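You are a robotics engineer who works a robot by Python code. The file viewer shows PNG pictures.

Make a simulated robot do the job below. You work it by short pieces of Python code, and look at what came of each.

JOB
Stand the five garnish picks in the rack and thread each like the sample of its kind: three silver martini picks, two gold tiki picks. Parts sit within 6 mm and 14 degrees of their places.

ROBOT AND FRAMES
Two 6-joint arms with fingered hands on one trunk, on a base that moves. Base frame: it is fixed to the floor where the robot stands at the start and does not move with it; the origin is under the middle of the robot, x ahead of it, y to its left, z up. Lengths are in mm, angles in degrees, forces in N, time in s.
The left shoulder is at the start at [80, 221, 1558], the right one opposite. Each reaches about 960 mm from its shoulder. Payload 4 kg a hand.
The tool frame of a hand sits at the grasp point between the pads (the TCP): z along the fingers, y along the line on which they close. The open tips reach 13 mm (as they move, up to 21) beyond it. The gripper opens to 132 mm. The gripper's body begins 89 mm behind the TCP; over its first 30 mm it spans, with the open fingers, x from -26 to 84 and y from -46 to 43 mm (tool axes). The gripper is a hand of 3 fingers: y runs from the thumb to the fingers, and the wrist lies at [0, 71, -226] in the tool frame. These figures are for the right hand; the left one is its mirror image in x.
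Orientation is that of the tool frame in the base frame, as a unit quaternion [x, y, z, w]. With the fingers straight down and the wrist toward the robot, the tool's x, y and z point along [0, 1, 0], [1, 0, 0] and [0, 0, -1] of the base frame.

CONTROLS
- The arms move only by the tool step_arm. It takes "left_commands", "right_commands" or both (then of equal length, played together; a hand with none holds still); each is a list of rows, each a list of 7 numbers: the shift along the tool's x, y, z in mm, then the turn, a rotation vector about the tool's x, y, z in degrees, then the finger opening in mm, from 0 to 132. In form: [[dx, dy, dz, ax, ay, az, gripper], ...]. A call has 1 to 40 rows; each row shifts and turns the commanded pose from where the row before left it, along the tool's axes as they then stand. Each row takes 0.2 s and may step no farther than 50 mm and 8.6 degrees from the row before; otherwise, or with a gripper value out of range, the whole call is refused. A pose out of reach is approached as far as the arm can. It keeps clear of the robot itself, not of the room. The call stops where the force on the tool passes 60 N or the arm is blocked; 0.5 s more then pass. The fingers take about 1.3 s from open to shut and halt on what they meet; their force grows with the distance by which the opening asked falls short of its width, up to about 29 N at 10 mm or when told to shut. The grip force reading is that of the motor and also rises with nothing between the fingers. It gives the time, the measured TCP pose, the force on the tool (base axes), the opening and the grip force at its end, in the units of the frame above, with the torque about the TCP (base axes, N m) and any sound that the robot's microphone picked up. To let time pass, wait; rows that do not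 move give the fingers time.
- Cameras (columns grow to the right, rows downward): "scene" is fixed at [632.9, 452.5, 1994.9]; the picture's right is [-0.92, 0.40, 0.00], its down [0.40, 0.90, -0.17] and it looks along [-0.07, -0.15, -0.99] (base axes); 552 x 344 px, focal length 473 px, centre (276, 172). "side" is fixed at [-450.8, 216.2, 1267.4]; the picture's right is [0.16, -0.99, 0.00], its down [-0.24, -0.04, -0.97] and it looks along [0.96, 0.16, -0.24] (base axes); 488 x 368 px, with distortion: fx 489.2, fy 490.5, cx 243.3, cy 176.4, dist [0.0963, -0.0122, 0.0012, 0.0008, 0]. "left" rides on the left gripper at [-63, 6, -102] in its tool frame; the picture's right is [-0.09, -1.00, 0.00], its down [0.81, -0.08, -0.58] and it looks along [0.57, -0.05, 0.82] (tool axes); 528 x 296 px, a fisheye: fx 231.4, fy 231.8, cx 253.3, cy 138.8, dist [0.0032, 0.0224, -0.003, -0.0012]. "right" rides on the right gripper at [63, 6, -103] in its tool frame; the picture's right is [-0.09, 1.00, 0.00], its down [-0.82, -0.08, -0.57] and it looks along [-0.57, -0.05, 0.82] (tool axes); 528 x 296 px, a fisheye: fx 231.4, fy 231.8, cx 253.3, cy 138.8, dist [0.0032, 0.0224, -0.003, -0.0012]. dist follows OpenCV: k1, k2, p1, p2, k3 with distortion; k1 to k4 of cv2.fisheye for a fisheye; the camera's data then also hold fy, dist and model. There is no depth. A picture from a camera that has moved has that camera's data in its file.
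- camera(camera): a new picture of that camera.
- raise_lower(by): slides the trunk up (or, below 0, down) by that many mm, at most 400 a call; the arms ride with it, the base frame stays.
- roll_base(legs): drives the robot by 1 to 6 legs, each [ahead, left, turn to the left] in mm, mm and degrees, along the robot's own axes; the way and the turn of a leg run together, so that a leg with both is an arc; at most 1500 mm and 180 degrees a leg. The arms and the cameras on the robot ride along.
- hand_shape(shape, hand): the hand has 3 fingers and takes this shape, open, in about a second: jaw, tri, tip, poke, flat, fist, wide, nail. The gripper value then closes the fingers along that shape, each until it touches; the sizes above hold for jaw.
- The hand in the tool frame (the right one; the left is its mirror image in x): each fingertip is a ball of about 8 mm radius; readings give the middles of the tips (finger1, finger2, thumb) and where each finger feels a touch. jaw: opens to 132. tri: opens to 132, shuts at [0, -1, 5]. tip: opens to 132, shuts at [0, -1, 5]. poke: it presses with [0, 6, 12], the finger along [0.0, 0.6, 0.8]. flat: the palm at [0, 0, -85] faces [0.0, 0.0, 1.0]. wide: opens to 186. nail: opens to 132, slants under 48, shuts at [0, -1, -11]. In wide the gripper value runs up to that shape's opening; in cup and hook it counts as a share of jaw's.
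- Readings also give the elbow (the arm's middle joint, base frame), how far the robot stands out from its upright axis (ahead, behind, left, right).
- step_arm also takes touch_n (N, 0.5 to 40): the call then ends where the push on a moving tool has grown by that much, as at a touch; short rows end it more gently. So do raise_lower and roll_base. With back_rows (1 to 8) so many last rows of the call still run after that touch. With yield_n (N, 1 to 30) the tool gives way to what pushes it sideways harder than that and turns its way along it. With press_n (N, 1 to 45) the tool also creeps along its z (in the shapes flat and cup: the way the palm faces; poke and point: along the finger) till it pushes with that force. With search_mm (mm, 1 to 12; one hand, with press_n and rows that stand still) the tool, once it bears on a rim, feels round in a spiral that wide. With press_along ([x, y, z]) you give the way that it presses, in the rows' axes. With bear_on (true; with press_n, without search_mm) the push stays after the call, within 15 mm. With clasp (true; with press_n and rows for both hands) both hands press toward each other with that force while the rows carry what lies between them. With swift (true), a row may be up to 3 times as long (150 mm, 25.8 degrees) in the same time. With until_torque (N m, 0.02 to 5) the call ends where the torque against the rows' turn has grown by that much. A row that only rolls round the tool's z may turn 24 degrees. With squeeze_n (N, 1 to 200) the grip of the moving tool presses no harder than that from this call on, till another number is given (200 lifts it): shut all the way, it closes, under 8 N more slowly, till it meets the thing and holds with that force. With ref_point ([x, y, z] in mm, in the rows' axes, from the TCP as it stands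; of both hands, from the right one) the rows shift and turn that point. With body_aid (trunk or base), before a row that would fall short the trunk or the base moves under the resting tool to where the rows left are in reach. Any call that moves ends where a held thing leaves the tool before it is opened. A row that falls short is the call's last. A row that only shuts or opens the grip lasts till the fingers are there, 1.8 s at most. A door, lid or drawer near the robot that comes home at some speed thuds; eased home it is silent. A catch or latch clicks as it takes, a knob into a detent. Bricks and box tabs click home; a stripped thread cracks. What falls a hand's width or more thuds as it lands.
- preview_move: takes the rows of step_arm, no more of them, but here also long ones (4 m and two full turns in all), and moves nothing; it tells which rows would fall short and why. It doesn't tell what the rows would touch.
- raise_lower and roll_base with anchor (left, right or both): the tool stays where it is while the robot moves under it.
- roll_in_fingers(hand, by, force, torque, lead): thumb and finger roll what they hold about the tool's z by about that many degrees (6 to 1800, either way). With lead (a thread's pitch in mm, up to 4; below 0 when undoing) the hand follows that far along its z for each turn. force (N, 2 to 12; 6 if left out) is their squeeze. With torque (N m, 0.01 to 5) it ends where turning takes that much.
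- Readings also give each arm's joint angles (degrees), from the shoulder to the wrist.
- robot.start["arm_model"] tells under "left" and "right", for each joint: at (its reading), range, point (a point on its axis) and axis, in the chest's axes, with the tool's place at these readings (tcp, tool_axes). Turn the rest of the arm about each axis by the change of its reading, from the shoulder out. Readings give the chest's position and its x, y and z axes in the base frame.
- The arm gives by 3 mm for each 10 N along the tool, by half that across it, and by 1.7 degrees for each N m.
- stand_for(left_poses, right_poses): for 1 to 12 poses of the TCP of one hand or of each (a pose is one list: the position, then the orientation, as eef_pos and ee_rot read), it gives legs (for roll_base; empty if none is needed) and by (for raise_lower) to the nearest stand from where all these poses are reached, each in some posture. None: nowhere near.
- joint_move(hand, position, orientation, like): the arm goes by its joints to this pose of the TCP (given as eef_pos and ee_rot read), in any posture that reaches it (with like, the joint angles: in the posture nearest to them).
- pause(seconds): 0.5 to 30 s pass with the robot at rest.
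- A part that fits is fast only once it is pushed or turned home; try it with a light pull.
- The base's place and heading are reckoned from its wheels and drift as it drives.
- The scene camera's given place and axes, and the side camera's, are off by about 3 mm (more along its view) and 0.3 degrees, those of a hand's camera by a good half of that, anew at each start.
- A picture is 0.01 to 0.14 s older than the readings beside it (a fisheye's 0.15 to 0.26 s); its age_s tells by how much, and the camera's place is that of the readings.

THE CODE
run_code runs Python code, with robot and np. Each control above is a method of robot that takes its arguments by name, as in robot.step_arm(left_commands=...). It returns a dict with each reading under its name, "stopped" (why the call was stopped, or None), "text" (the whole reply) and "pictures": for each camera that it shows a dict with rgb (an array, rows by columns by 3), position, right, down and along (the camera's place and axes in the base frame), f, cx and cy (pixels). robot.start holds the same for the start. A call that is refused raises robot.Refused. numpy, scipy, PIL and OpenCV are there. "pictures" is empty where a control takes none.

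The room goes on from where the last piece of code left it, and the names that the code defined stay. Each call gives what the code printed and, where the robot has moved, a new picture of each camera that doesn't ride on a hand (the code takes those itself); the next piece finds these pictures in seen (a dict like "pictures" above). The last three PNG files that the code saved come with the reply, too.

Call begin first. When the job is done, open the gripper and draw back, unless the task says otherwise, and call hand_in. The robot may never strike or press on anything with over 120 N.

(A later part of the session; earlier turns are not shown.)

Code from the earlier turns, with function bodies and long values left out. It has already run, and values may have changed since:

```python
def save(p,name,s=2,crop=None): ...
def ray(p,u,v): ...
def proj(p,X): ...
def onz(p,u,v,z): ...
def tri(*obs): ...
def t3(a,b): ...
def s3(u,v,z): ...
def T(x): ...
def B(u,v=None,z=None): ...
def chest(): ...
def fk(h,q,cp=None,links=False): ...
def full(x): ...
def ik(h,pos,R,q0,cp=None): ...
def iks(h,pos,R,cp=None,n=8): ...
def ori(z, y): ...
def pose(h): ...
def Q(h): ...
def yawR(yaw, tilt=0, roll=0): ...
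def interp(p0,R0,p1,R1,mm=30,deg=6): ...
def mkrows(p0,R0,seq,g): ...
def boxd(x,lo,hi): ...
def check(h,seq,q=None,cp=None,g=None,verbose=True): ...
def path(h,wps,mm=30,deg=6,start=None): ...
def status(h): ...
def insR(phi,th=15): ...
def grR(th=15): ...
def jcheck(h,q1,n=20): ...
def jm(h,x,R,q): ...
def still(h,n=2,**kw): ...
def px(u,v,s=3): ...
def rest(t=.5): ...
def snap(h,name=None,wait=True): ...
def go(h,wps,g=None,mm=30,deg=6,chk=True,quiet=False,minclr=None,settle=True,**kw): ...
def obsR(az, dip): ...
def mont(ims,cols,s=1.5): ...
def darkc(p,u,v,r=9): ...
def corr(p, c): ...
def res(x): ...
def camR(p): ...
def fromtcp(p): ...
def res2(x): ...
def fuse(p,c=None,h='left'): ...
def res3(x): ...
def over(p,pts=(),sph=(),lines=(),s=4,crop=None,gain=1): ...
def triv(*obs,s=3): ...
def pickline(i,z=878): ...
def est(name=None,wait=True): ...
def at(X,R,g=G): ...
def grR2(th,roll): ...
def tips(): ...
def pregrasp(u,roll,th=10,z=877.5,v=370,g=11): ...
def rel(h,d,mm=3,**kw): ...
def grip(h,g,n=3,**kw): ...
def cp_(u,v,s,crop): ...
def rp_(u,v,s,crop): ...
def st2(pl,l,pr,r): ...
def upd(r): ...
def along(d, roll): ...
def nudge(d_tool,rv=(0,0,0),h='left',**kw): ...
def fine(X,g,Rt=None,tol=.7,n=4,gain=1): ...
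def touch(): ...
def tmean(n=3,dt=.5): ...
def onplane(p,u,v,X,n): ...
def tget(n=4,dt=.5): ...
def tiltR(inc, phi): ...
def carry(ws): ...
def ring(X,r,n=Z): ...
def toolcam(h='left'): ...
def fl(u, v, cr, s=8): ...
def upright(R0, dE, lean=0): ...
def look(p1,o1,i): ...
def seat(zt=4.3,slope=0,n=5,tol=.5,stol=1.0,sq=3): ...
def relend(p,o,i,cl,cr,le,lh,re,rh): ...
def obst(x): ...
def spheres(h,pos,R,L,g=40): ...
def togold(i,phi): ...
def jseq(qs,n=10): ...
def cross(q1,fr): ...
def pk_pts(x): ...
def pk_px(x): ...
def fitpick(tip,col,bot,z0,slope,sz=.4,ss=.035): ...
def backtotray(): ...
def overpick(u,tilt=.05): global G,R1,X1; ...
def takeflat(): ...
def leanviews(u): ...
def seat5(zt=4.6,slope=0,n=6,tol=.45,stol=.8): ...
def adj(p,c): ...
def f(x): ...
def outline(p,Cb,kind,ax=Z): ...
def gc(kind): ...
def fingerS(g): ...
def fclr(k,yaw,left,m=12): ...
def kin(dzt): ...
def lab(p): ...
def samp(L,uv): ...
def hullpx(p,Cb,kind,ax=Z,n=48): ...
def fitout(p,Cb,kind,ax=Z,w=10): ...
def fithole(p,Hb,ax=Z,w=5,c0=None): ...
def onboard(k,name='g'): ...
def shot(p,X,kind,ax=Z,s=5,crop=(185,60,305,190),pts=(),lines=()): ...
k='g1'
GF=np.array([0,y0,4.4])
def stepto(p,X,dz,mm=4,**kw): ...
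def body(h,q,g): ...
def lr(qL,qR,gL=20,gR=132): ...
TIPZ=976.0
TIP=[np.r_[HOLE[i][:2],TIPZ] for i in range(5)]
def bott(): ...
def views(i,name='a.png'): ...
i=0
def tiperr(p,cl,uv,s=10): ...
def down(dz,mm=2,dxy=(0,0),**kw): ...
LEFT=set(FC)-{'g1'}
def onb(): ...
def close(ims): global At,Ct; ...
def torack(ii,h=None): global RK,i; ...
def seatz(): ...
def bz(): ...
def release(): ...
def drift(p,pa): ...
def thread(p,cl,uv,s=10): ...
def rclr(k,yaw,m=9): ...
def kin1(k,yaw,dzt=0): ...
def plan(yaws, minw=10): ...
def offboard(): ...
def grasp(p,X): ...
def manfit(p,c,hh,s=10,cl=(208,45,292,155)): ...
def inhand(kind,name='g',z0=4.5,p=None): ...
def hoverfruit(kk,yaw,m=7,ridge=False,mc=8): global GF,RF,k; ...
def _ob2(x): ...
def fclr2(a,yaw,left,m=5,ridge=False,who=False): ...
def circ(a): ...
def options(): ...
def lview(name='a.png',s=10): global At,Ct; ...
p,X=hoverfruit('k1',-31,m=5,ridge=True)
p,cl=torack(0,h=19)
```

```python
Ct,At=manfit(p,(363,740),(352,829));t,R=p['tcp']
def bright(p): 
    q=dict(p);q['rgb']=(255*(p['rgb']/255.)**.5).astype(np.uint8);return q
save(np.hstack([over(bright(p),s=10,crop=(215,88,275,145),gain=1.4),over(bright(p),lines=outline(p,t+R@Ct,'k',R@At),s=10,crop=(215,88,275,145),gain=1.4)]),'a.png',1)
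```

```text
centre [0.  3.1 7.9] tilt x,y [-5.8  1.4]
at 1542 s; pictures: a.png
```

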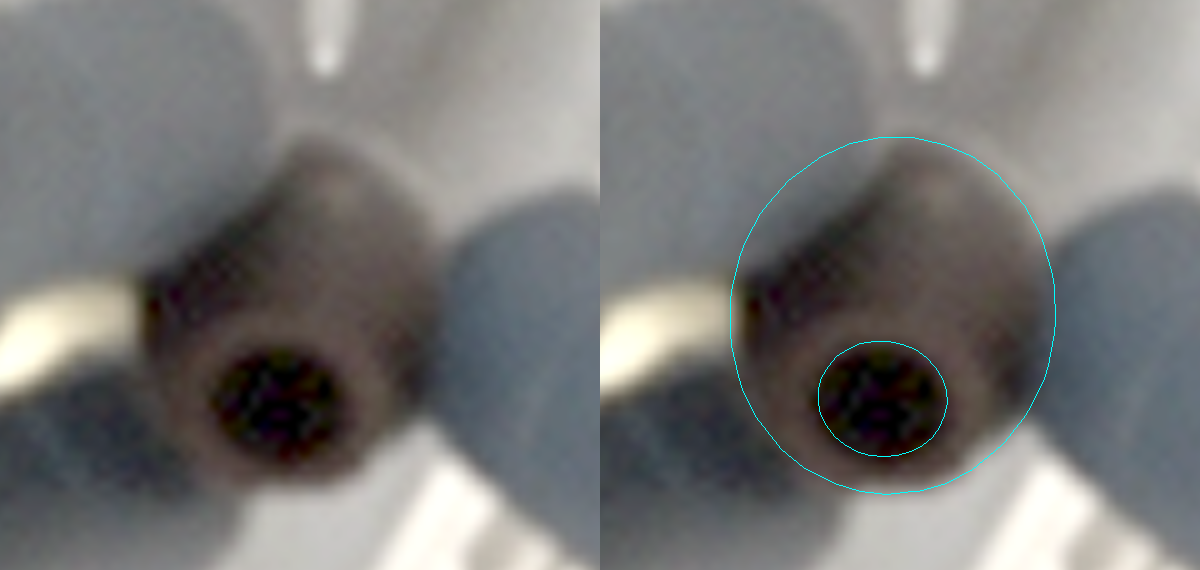

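```python
Ct,At=manfit(p,(363,735),(351,835));thread(p,cl,(394,504))
```

```text
centre [0.  3.2 8.5] tilt x,y [-2.2  1.4]
tip-model [ 1.9 -0.5  0. ] tip-bottom [ -0.8   0.4 -19.7]
corr 0.99 n 1552 left over [-0.4  0.3  0. ] h 5.2
bottom 938.3 seat 940.5999999999999 F [0.11 0.63 0.2 ] [[-6.5, 6.8, 6.2], [8.0, 8.2, 5.9], [-0.3, -6.1, 5.8]]
at 1552 s; pictures: scene, side, a.png
```

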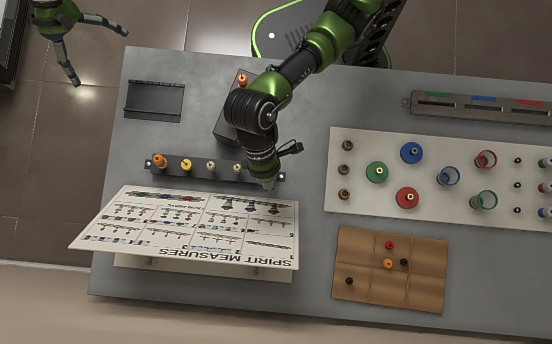

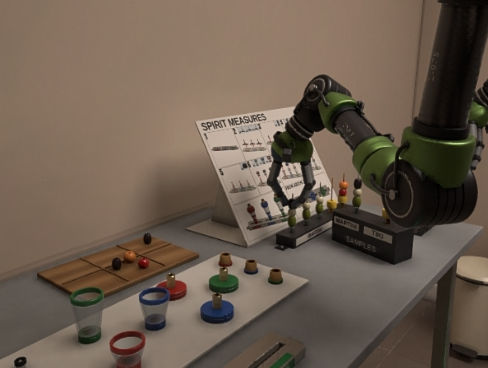

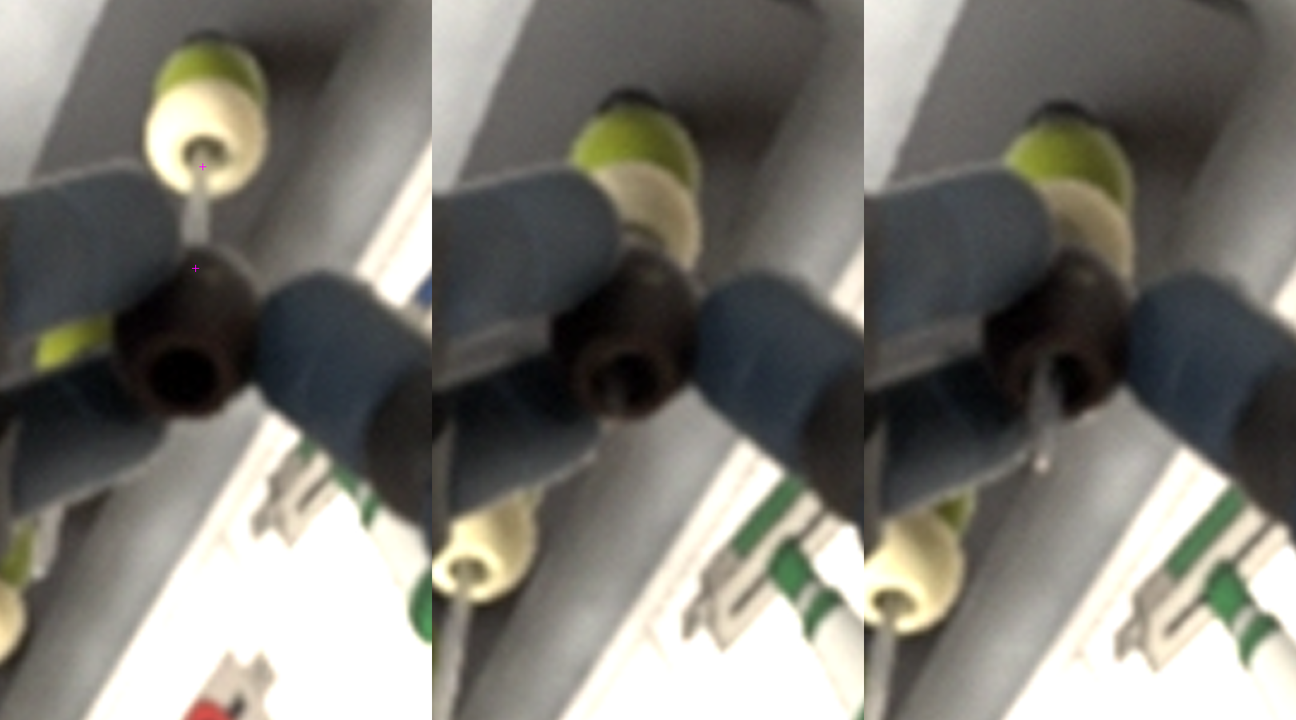

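```python
down(2,1,touch_n=1.3);print(bz());release()
p,X=hoverfruit('r1',-8,m=7);grasp(p,X);p,cl=torack(3,h=20)
```

```text
STOPPED stopped in row 2 (left hand): the force on the tool changed by as much as was asked; the commanded pose now lies on the row's line, as far along as the tool got
937.0633355644329
[['g', 'w', 'k'], ['g', 'w'], ['g', 'w'], ['y'], ['y', 'r', 'o']]
r1 outline [-1.5  0.5  0. ] hole [-1.4  0.5  0. ] in tool [ 0.3 -0.  40.3]
r1 outline [-1.1  2.   0. ] hole [-1.1  1.8  0. ] in tool [ 0.4  1.5 23.5]
r1 outline [-1.3  1.1  0. ] hole [-1.3  1.   0. ] in tool [-0.7  2.1 10.9]
on board [None, [15.8, 19.5, 14.1], [4.1, -22.2, 14.9]]
r1 outline [-1.2  1.6  0. ] hole [-1.2  1.3  0. ] in tool [-0.7  1.6  8. ]
w 12.1 [[-6.9, 9.8, 6.0], [7.6, 8.7, 6.0], [-1.2, -6.9, 4.5]]
[[-7.1, 9.7, 5.8], [8.0, 9.3, 6.2], [-0.1, -7.2, 4.8]]
[[-7.1, 9.2, 6.2], [8.1, 8.1, 7.1], [-0.3, -8.1, 5.7]]
centre [0.  1.6 8.6] tilt x,y [-2.3  2.4]
t 1595.9 touch [[-7.0, 9.0, 5.5], [7.2, 7.9, 7.1], [-0.4, -7.8, 4.8]] tips [[-12.1, 13.6, 5.1], [11.6, 13.6, 5.2], [0.1, -15.2, 3.9]] gf 4.9
contact centre [-0.5  1.6] [6.  6.8 5.3]
centre [-0.   1.9  9.1] tilt x,y [-1.1  0.1]
bottom-tip (model) [ 0.7  2.3 21.2]
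at 1598 s; pictures: scene, side, c.png, b.png, a.png
```

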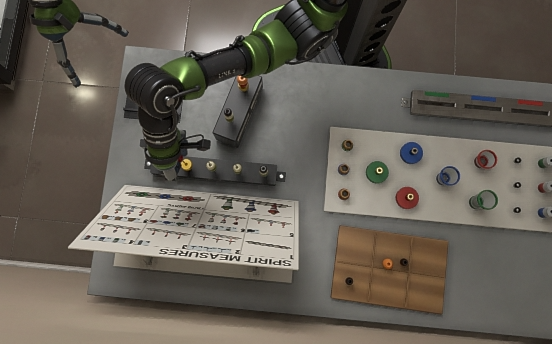

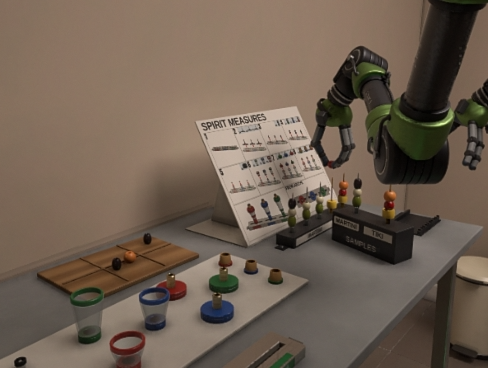

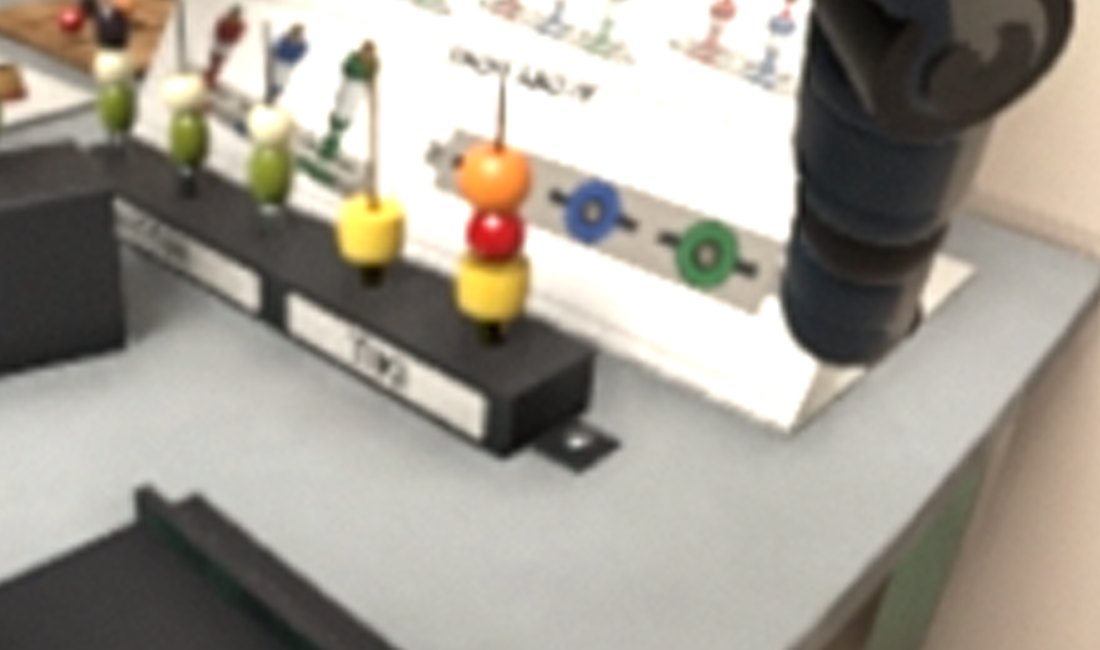

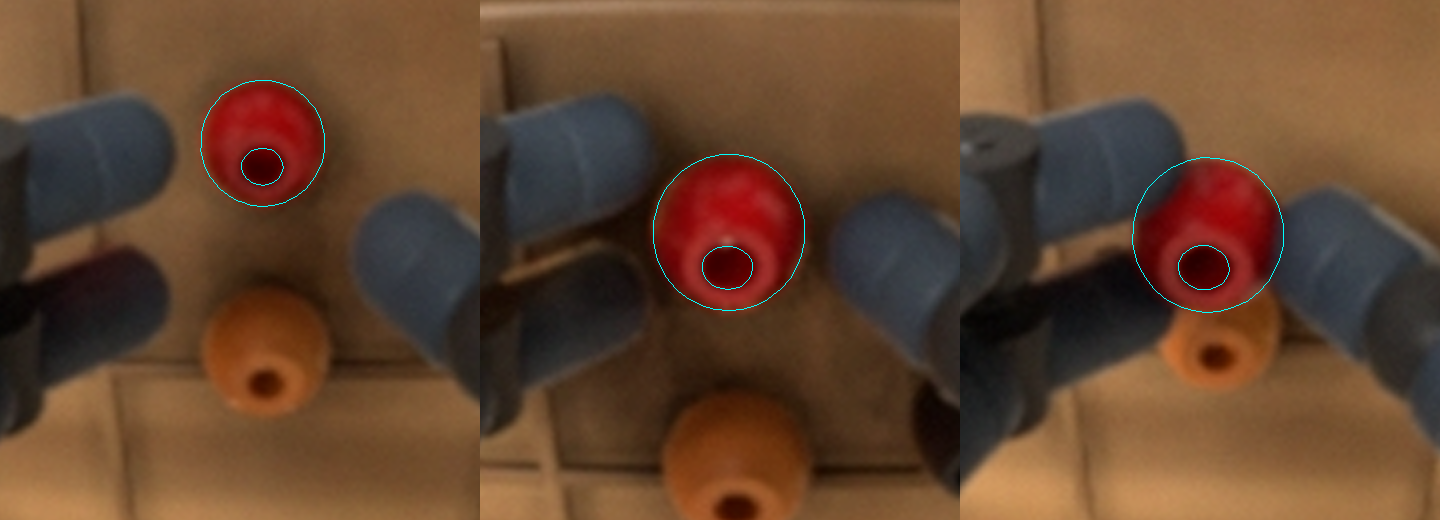

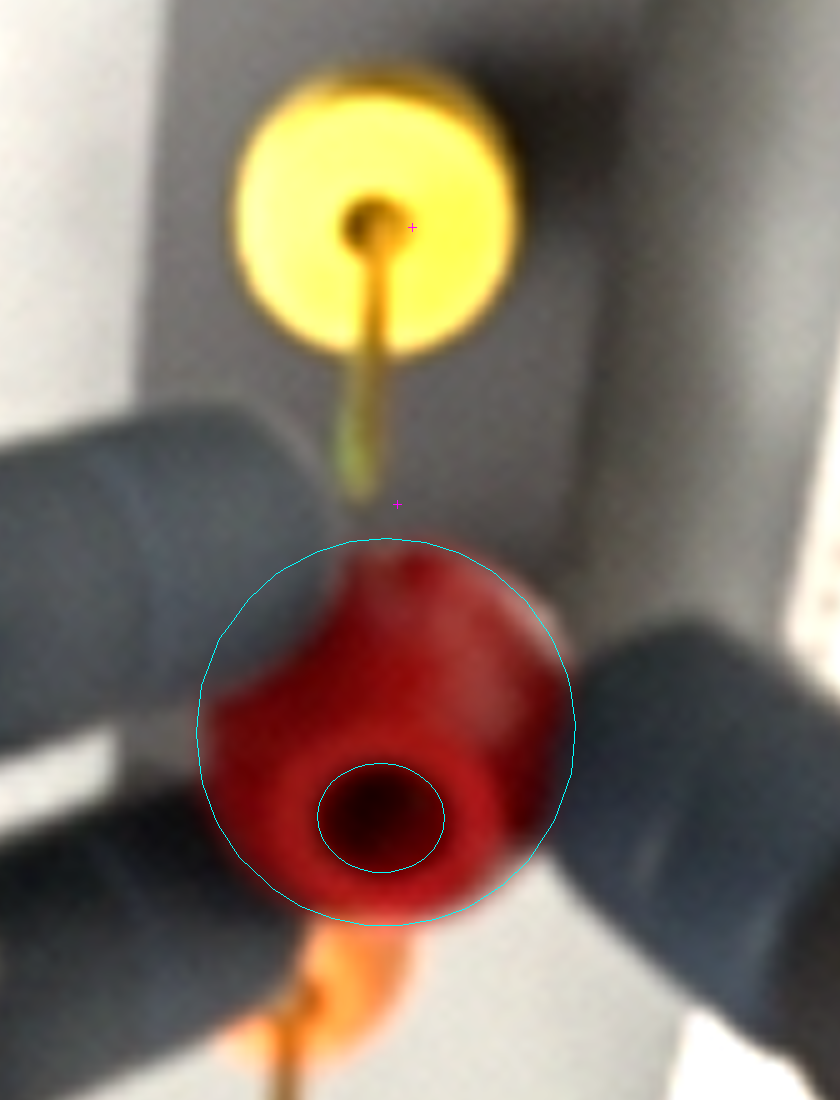

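```python
thread(p,cl,(358,504))
```

```text
tip-model [ 1.  -0.3  0. ] tip-bottom [  0.3  -2.6 -21.2]
corr 0.99 n 2563 left over [ 0.3 -0.4  0. ] h 5.7
bottom 913.4 seat 915.0 F [0.09 0.05 0.3 ] [[-7.6, 8.9, 6.4], [7.8, 7.8, 5.6], [0.3, -6.8, 5.3]]
at 1609 s; pictures: scene, side, a.png
```

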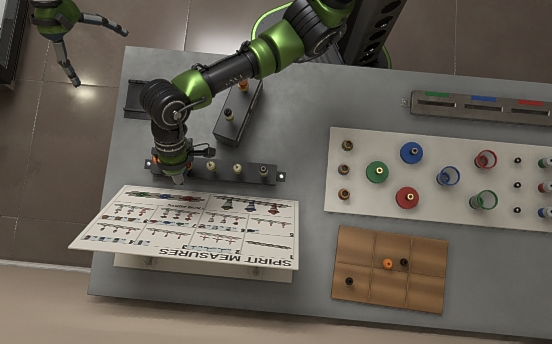

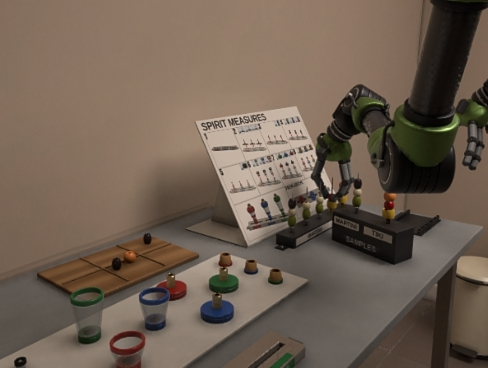

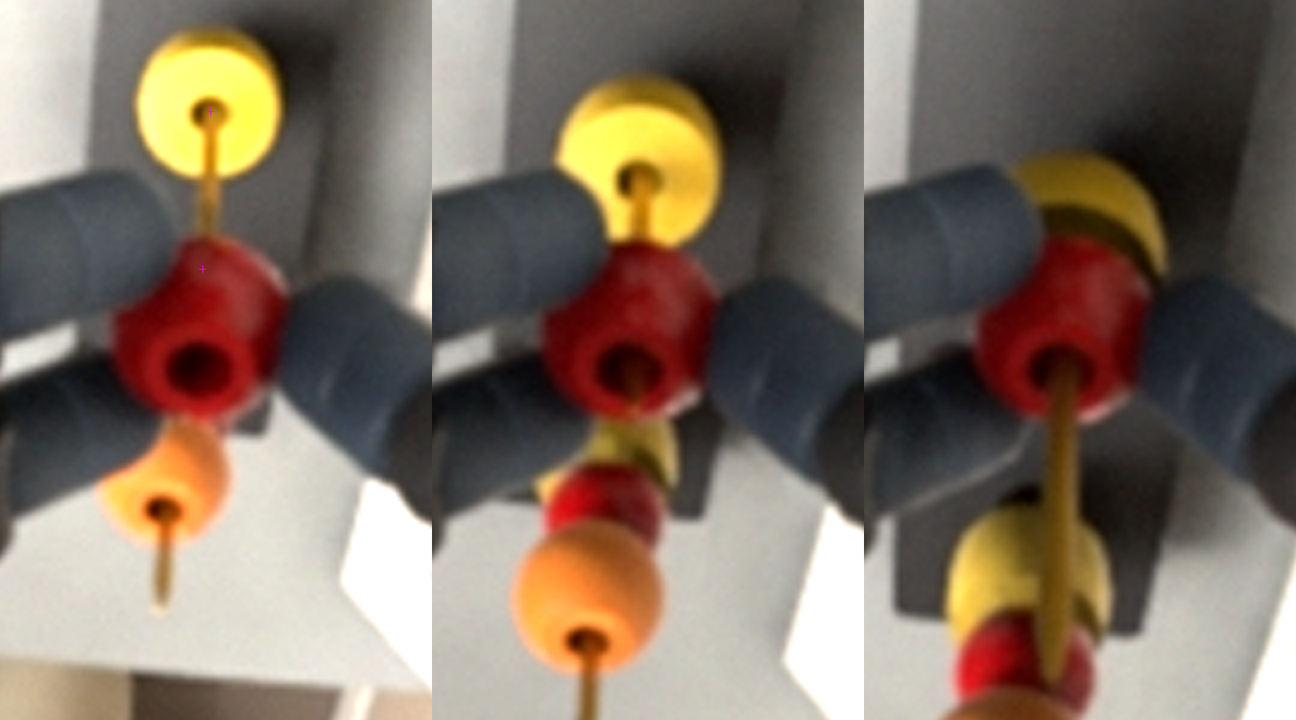

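```python
release()
def bestyaw(a,ridge):
    c=[(min(fclr2(a,y,LEFT,6,ridge)[0],10)+.2*min(rclr(a,y,6),5)-abs(y+40)*.01,y) for y in range(-65,11,5) if kin1(a,y)>15]
    y=max(c)[1];print(a,'yaw',y,fclr2(a,y,LEFT,6,ridge),round(rclr(a,y,6),1));return y
p,X=hoverfruit('o2',bestyaw('o2',True),m=6,ridge=True);GF[2]-=.5;grasp(p,X);p,cl=torack(3,h=24)
```

```text
[['g', 'w', 'k'], ['g', 'w'], ['g', 'w'], ['y', 'r'], ['y', 'r', 'o']]
o2 yaw -50 (np.float64(15.503484177676917), 'k3') -0.9
o2 outline [-1.2  1.1  0. ] hole [-1.2  0.5  0. ] in tool [-2.2 -1.8 43.2]
o2 outline [-2.6  1.7  0. ] hole [-2.6  1.2  0. ] in tool [-0.4  2.6 22.8]
o2 outline [-1.4  1.2  0. ] hole [-1.8  0.7  0. ] in tool [-1.   1.9 12.2]
o2 outline [-1.9  0.4  0. ] hole [-2.3  0.1  0. ] in tool [0.6 1.9 8.4]
w 12.3 [[-8.4, 8.9, 6.3], [8.4, 10.9, 6.8], [2.0, -9.8, 5.7]]
[[-7.9, 7.8, 6.1], [8.1, 10.6, 6.9], [2.0, -10.3, 5.9]]
[[-8.0, 7.8, 5.9], [8.1, 9.8, 7.1], [1.8, -9.8, 5.8]]
centre [-0.   0.7  8. ] tilt x,y [-3.1  1.1]
t 1650.5 touch [[-8.0, 8.0, 5.8], [7.8, 9.6, 7.4], [2.1, -9.8, 6.2]] tips [[-11.7, 12.6, 5.0], [12.1, 15.2, 6.7], [-0.5, -17.5, 4.3]] gf 5.1
contact centre [0.9 1.2] [5.6 7.5 6.1]
centre [0.  0.7 8.8] tilt x,y [-1.7  2.1]
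bottom-tip (model) [-0.4  2.1 22.2]
at 1653 s; pictures: scene, side, c.png, b.png, a.png
```

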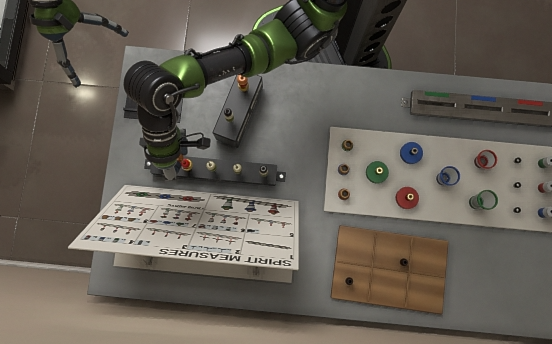

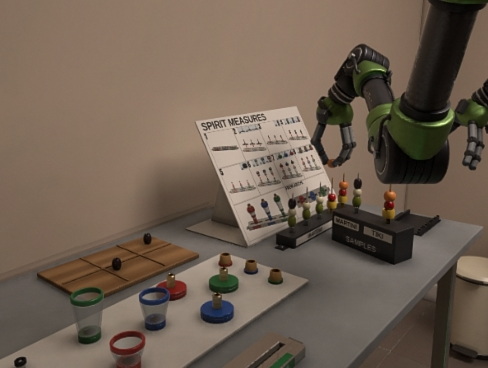

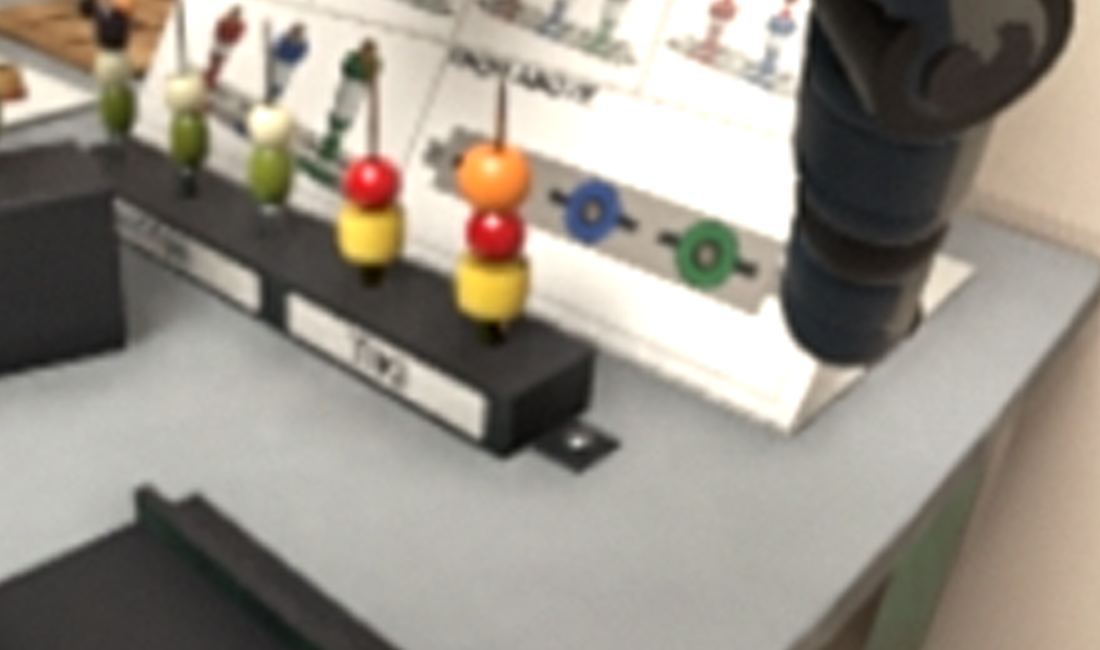

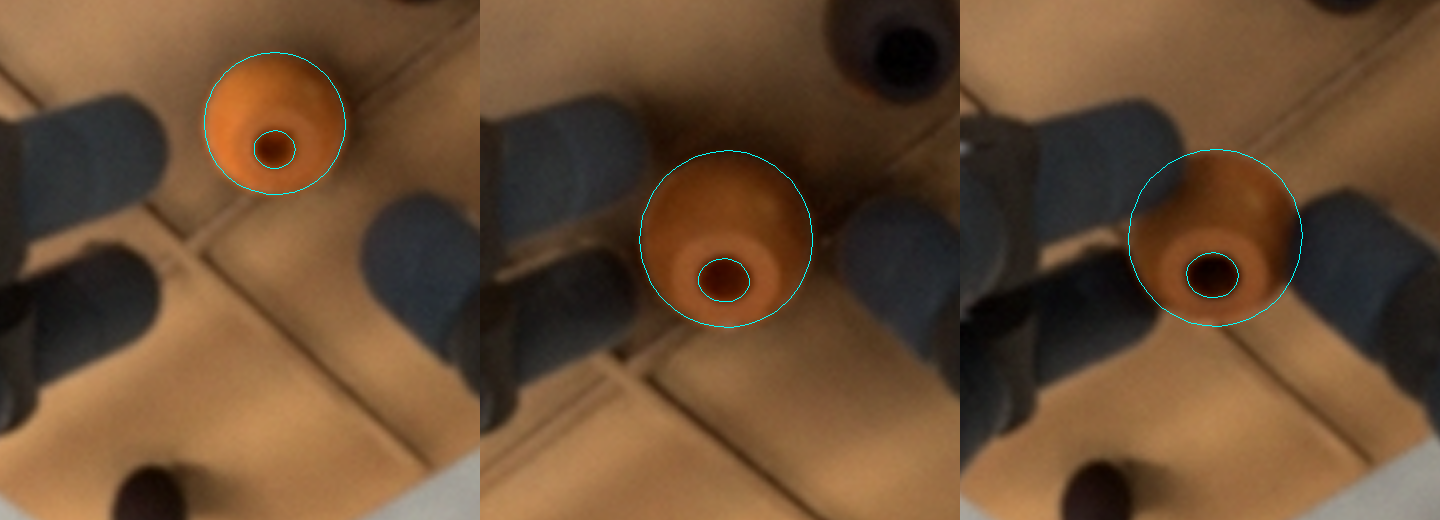

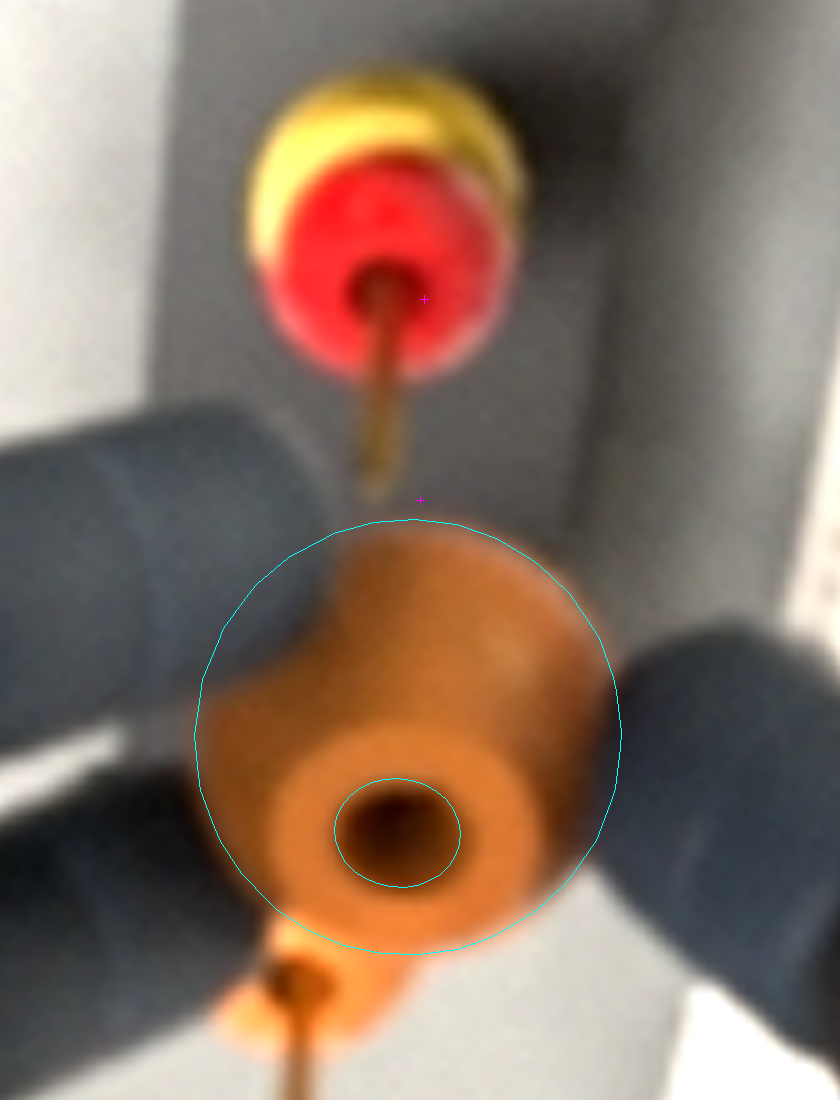

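```python
At=np.array([0,0,-1.]);thread(p,cl,(377,500))
```

```text
tip-model [ 0.  -0.8  0. ] tip-bottom [  0.7  -2.5 -22.2]
corr 0.99 n 1763 left over [ 0.6 -0.1 -0. ] h 5.1
bottom 933.4 seat 933.8 F [0.29 0.5  0.6 ] [[-7.9, 8.9, 6.6], [7.8, 9.9, 6.7], [2.3, -10.5, 6.6]]
at 1663 s; pictures: scene, side, a.png
```

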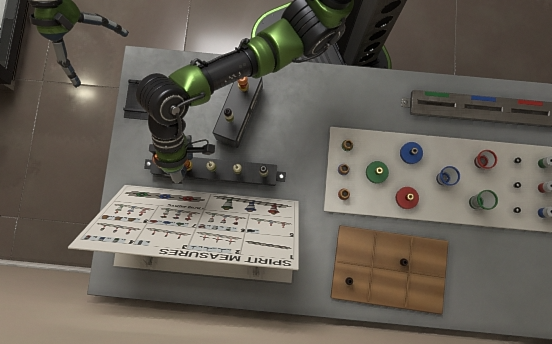

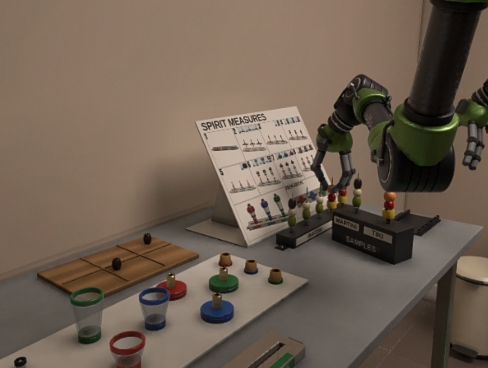

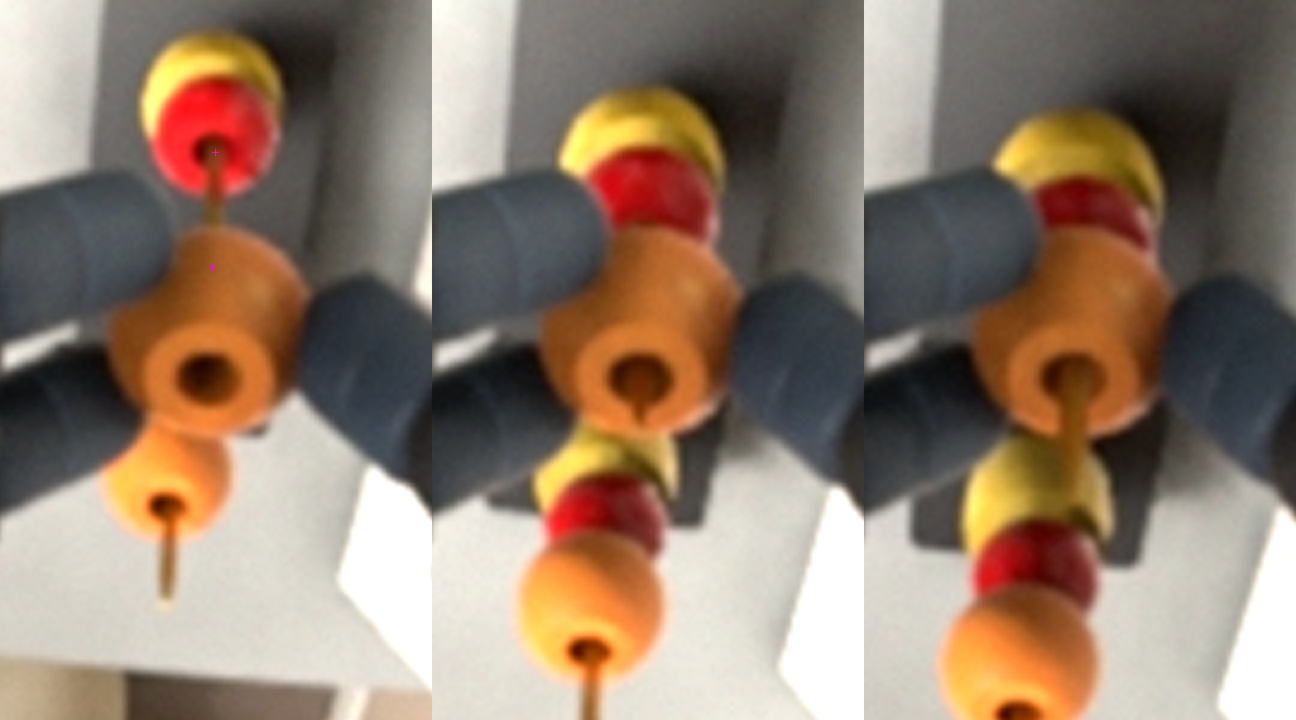

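```python
down(2,1,touch_n=1.3);print(bz());release()
def lview(name='a.png',s=10):
    a=tget(3);cx=circ(a);print('contact centre',cx.round(1),a[:,2].round(1))
    p=est('g');t,R=p['tcp'];Bt=t+R@bott();cl=(208,45,292,155)
    save(over(bright(p),s=s,crop=cl,gain=1.4,pts=[np.r_[Bt[:2],TIPZ],np.r_[Bt[:2],seatz()]],lines=outline(p,t+R@Ct,k[0],R@At)),name,1);print('bottom-tip (model)',(T(Bt)-TIP[i]).round(1));return p,cl
p,X=hoverfruit('k2',-50,m=8);grasp(p,X);p,cl=torack(1,h=19)
```

```text
930.339050876278
[['g', 'w', 'k'], ['g', 'w'], ['g', 'w'], ['y', 'r', 'o'], ['y', 'r', 'o']]
k2 outline [-1.4  1.1  0. ] hole [-1.   1.5  0. ] in tool [-1.1  0.5 40.4]
k2 outline [-1.1  1.3  0. ] hole [-0.5  1.9  0. ] in tool [ 0.3  1.9 20.6]
k2 outline [-1.2  2.3  0. ] hole [-1.7  2.   0. ] in tool [-0.2  1.7 10.4]
on board None
k2 outline [-1.5  1.1  0. ] hole [-1.7  1.1  0. ] in tool [-0.2  2.1  6.1]
w 8.7 [[-6.9, 7.0, 5.2], [7.3, 6.9, 4.0], [-0.1, -6.3, 4.0]]
[[-7.1, 7.6, 5.2], [6.9, 7.0, 3.6], [-0.1, -5.9, 4.2]]
[[-7.0, 7.0, 5.0], [7.1, 6.9, 3.7], [0.3, -5.9, 3.9]]
centre [-0.   1.6  5.8] tilt x,y [ 5.3 -3.6]
t 1705.9 touch [[-6.4, 7.2, 4.8], [7.0, 7.4, 3.8], [-0.3, -7.6, 4.0]] tips [[-12.1, 10.7, 5.1], [12.5, 12.2, 4.4], [-0.8, -13.8, 4.3]] gf 3.6
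contact centre [-0.1  1.7] [4.8 4.  4. ]
bottom-tip (model) [ 0.5  0.2 20.1]
at 1708 s; pictures: scene, side, c.png, b.png, a.png
```

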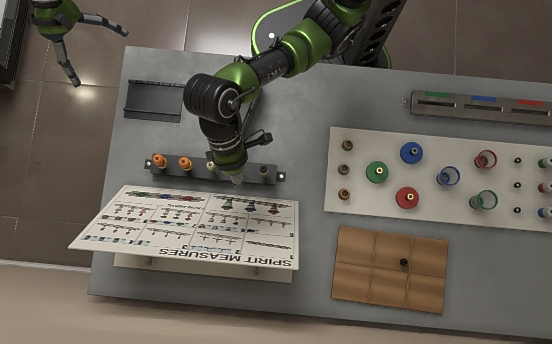

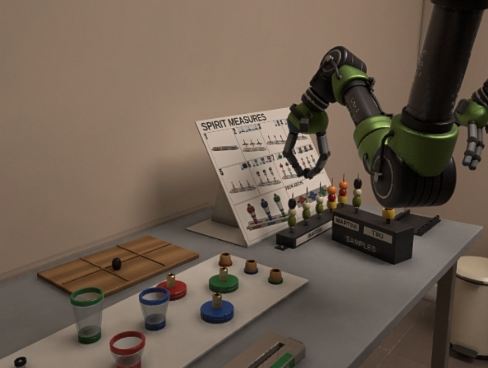

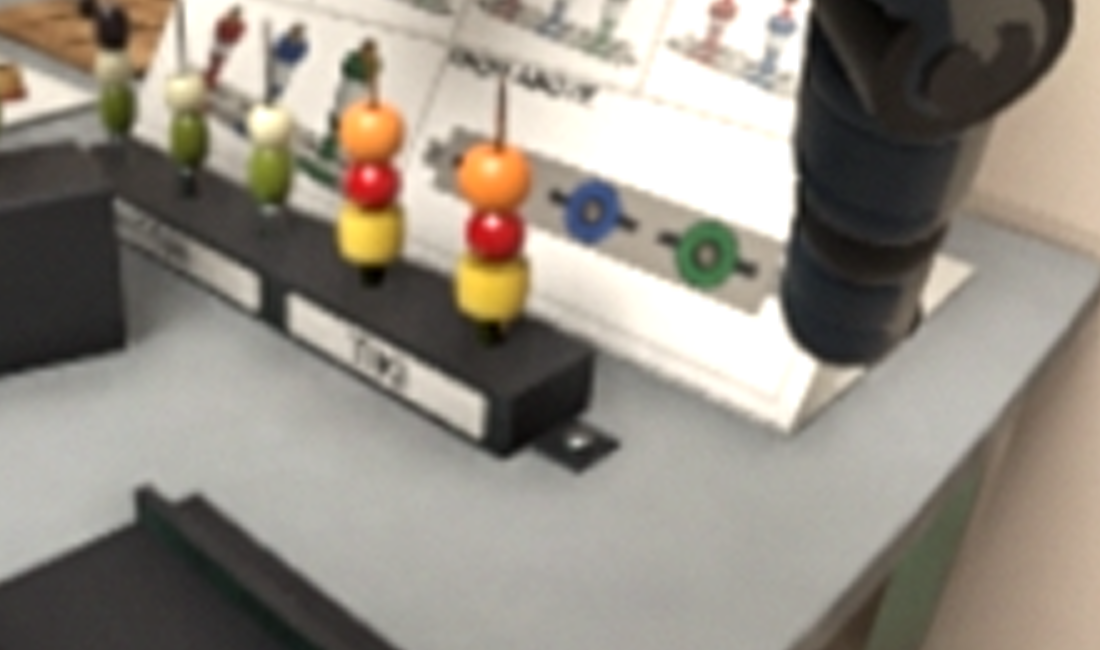

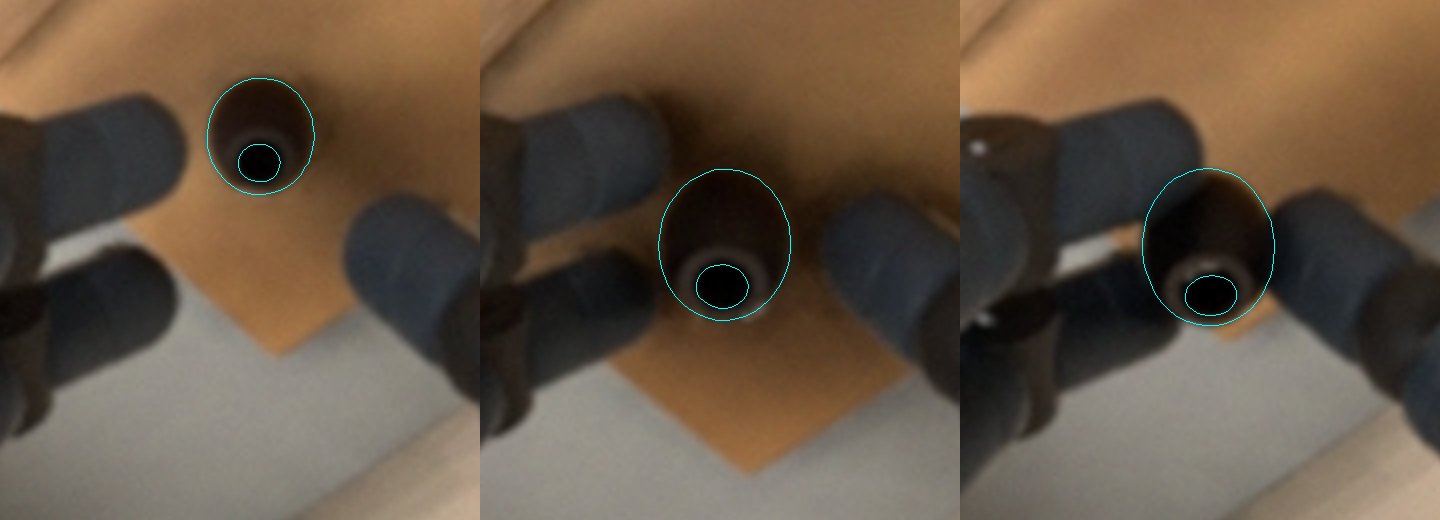

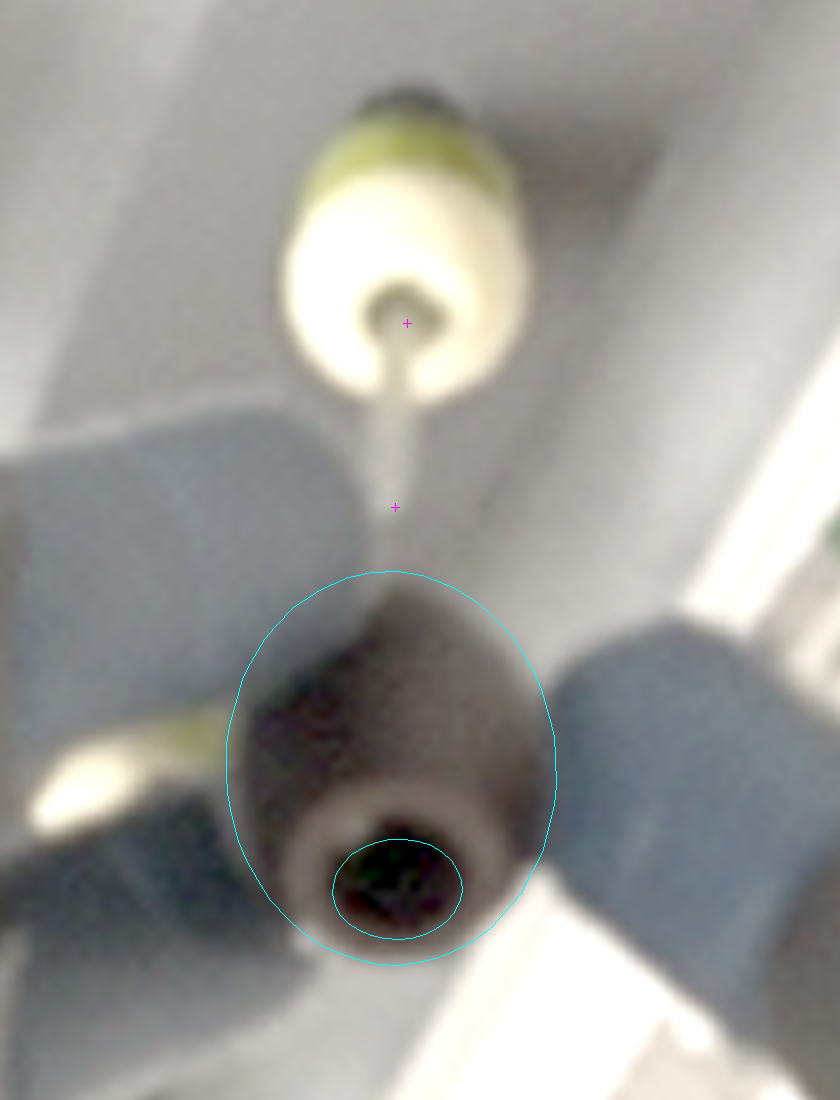

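```python
Ct,At=manfit(p,(394,772),(397,880));thread(p,cl,(388,520))
```

```text
centre [-0.   1.4  4.8] tilt x,y [-1.8 -2. ]
tip-model [1.5 0.3 0. ] tip-bottom [ -0.   -0.9 -21.1]
corr 0.99 n 1444 left over [0.5 0.8 0. ] h 5.9
STOPPED stopped in row 6 (left hand): the force on the tool changed by as much as was asked; the commanded pose now lies on the row's line, as far along as the tool got
bottom 938.6 seat 940.5999999999999 F [-0.31 -0.06  1.3 ] [[-7.2, 6.8, 4.5], [7.4, 6.6, 4.0], [0.2, -7.4, 3.8]]
at 1718 s; pictures: scene, side, a.png
```

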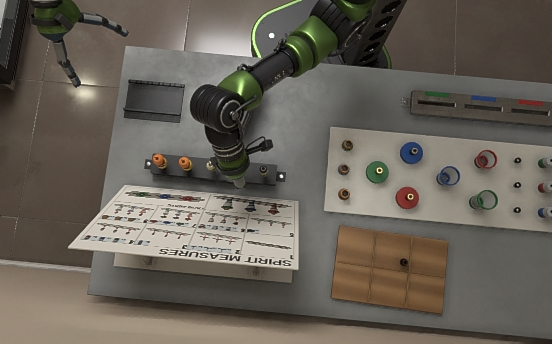

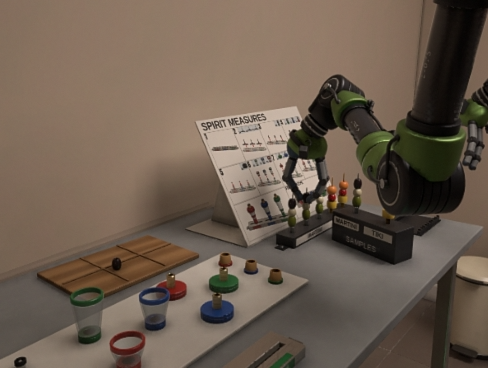

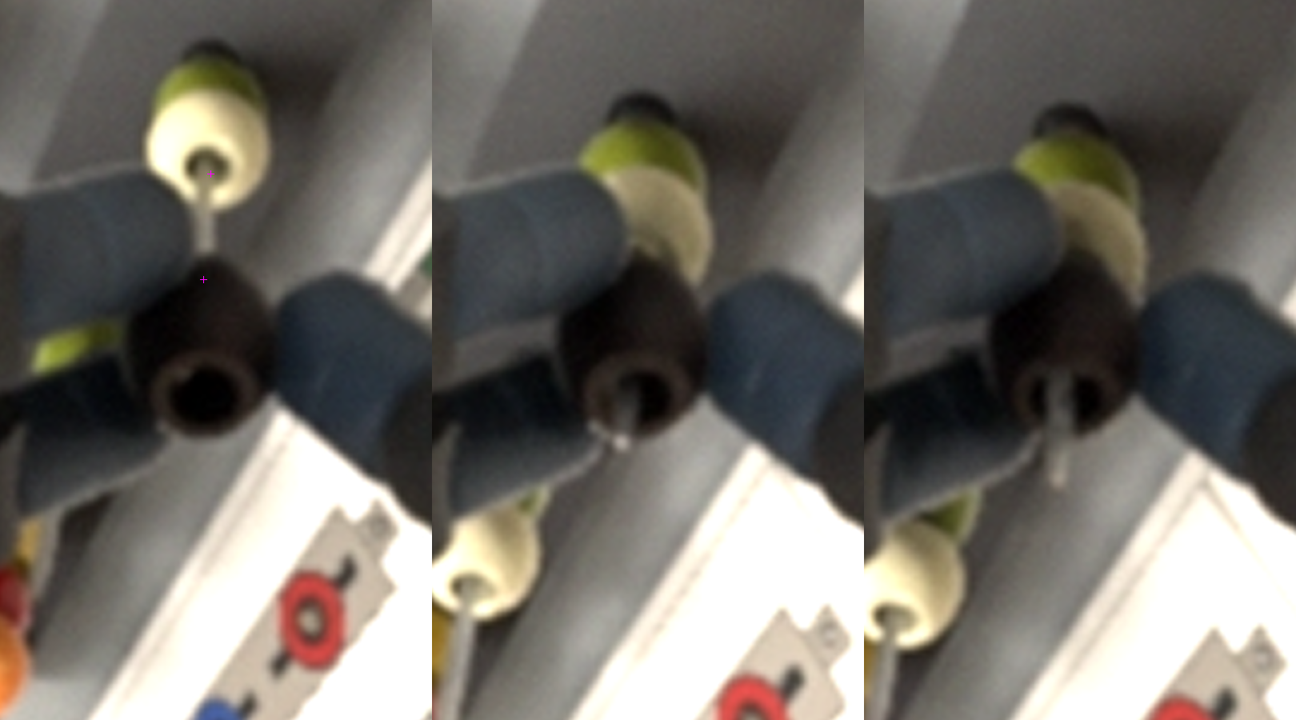

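```python
release()
p,X=hoverfruit('k3',-40,m=7,ridge=True);GF[2]-=.5;grasp(p,X);p,cl=torack(2,h=19)
```

```text
[['g', 'w', 'k'], ['g', 'w', 'k'], ['g', 'w'], ['y', 'r', 'o'], ['y', 'r', 'o']]
k3 outline [-0.7 -0.1  0. ] hole [-0.4  0.9  0. ] in tool [-2.7  1.5 40.9]
k3 outline [-1.7  2.4  0. ] hole [-1.   2.2  0. ] in tool [ 0.2  2.3 22.6]
k3 outline [-0.6  2.3  0. ] hole [-1.   1.8  0. ] in tool [ 0.3  2.6 12.6]
on board [None, None, [0.8, -21.4, 14.6]]
on board [None, None, [1.1, -21.0, 15.8]]
k3 outline [-0.6  2.6  0. ] hole [-1.1  1.9  0. ] in tool [ 1.1  2.3 10.1]
w 7.6 [[-7.0, 7.5, 6.0], [7.1, 7.2, 6.1], [-0.3, -5.0, 5.1]]
[[-6.8, 8.0, 6.1], [7.2, 6.8, 6.3], [0.0, -4.6, 5.0]]
[[-6.8, 7.9, 5.6], [7.0, 7.8, 6.0], [-0.4, -5.5, 5.1]]
centre [0.  2.9 8.9] tilt x,y [ 3.6 -0.8]
t 1761.7 touch [[-7.1, 7.0, 5.8], [8.0, 7.1, 5.6], [-0.3, -6.1, 5.0]] tips [[-12.2, 12.0, 5.0], [11.6, 12.3, 4.9], [-0.4, -11.6, 4.5]] gf 5.5
contact centre [-0.2  2.3] [6.1 5.8 4.6]
bottom-tip (model) [ 1.6  0.1 18.4]
at 1764 s; pictures: scene, side, c.png, b.png, a.png
```

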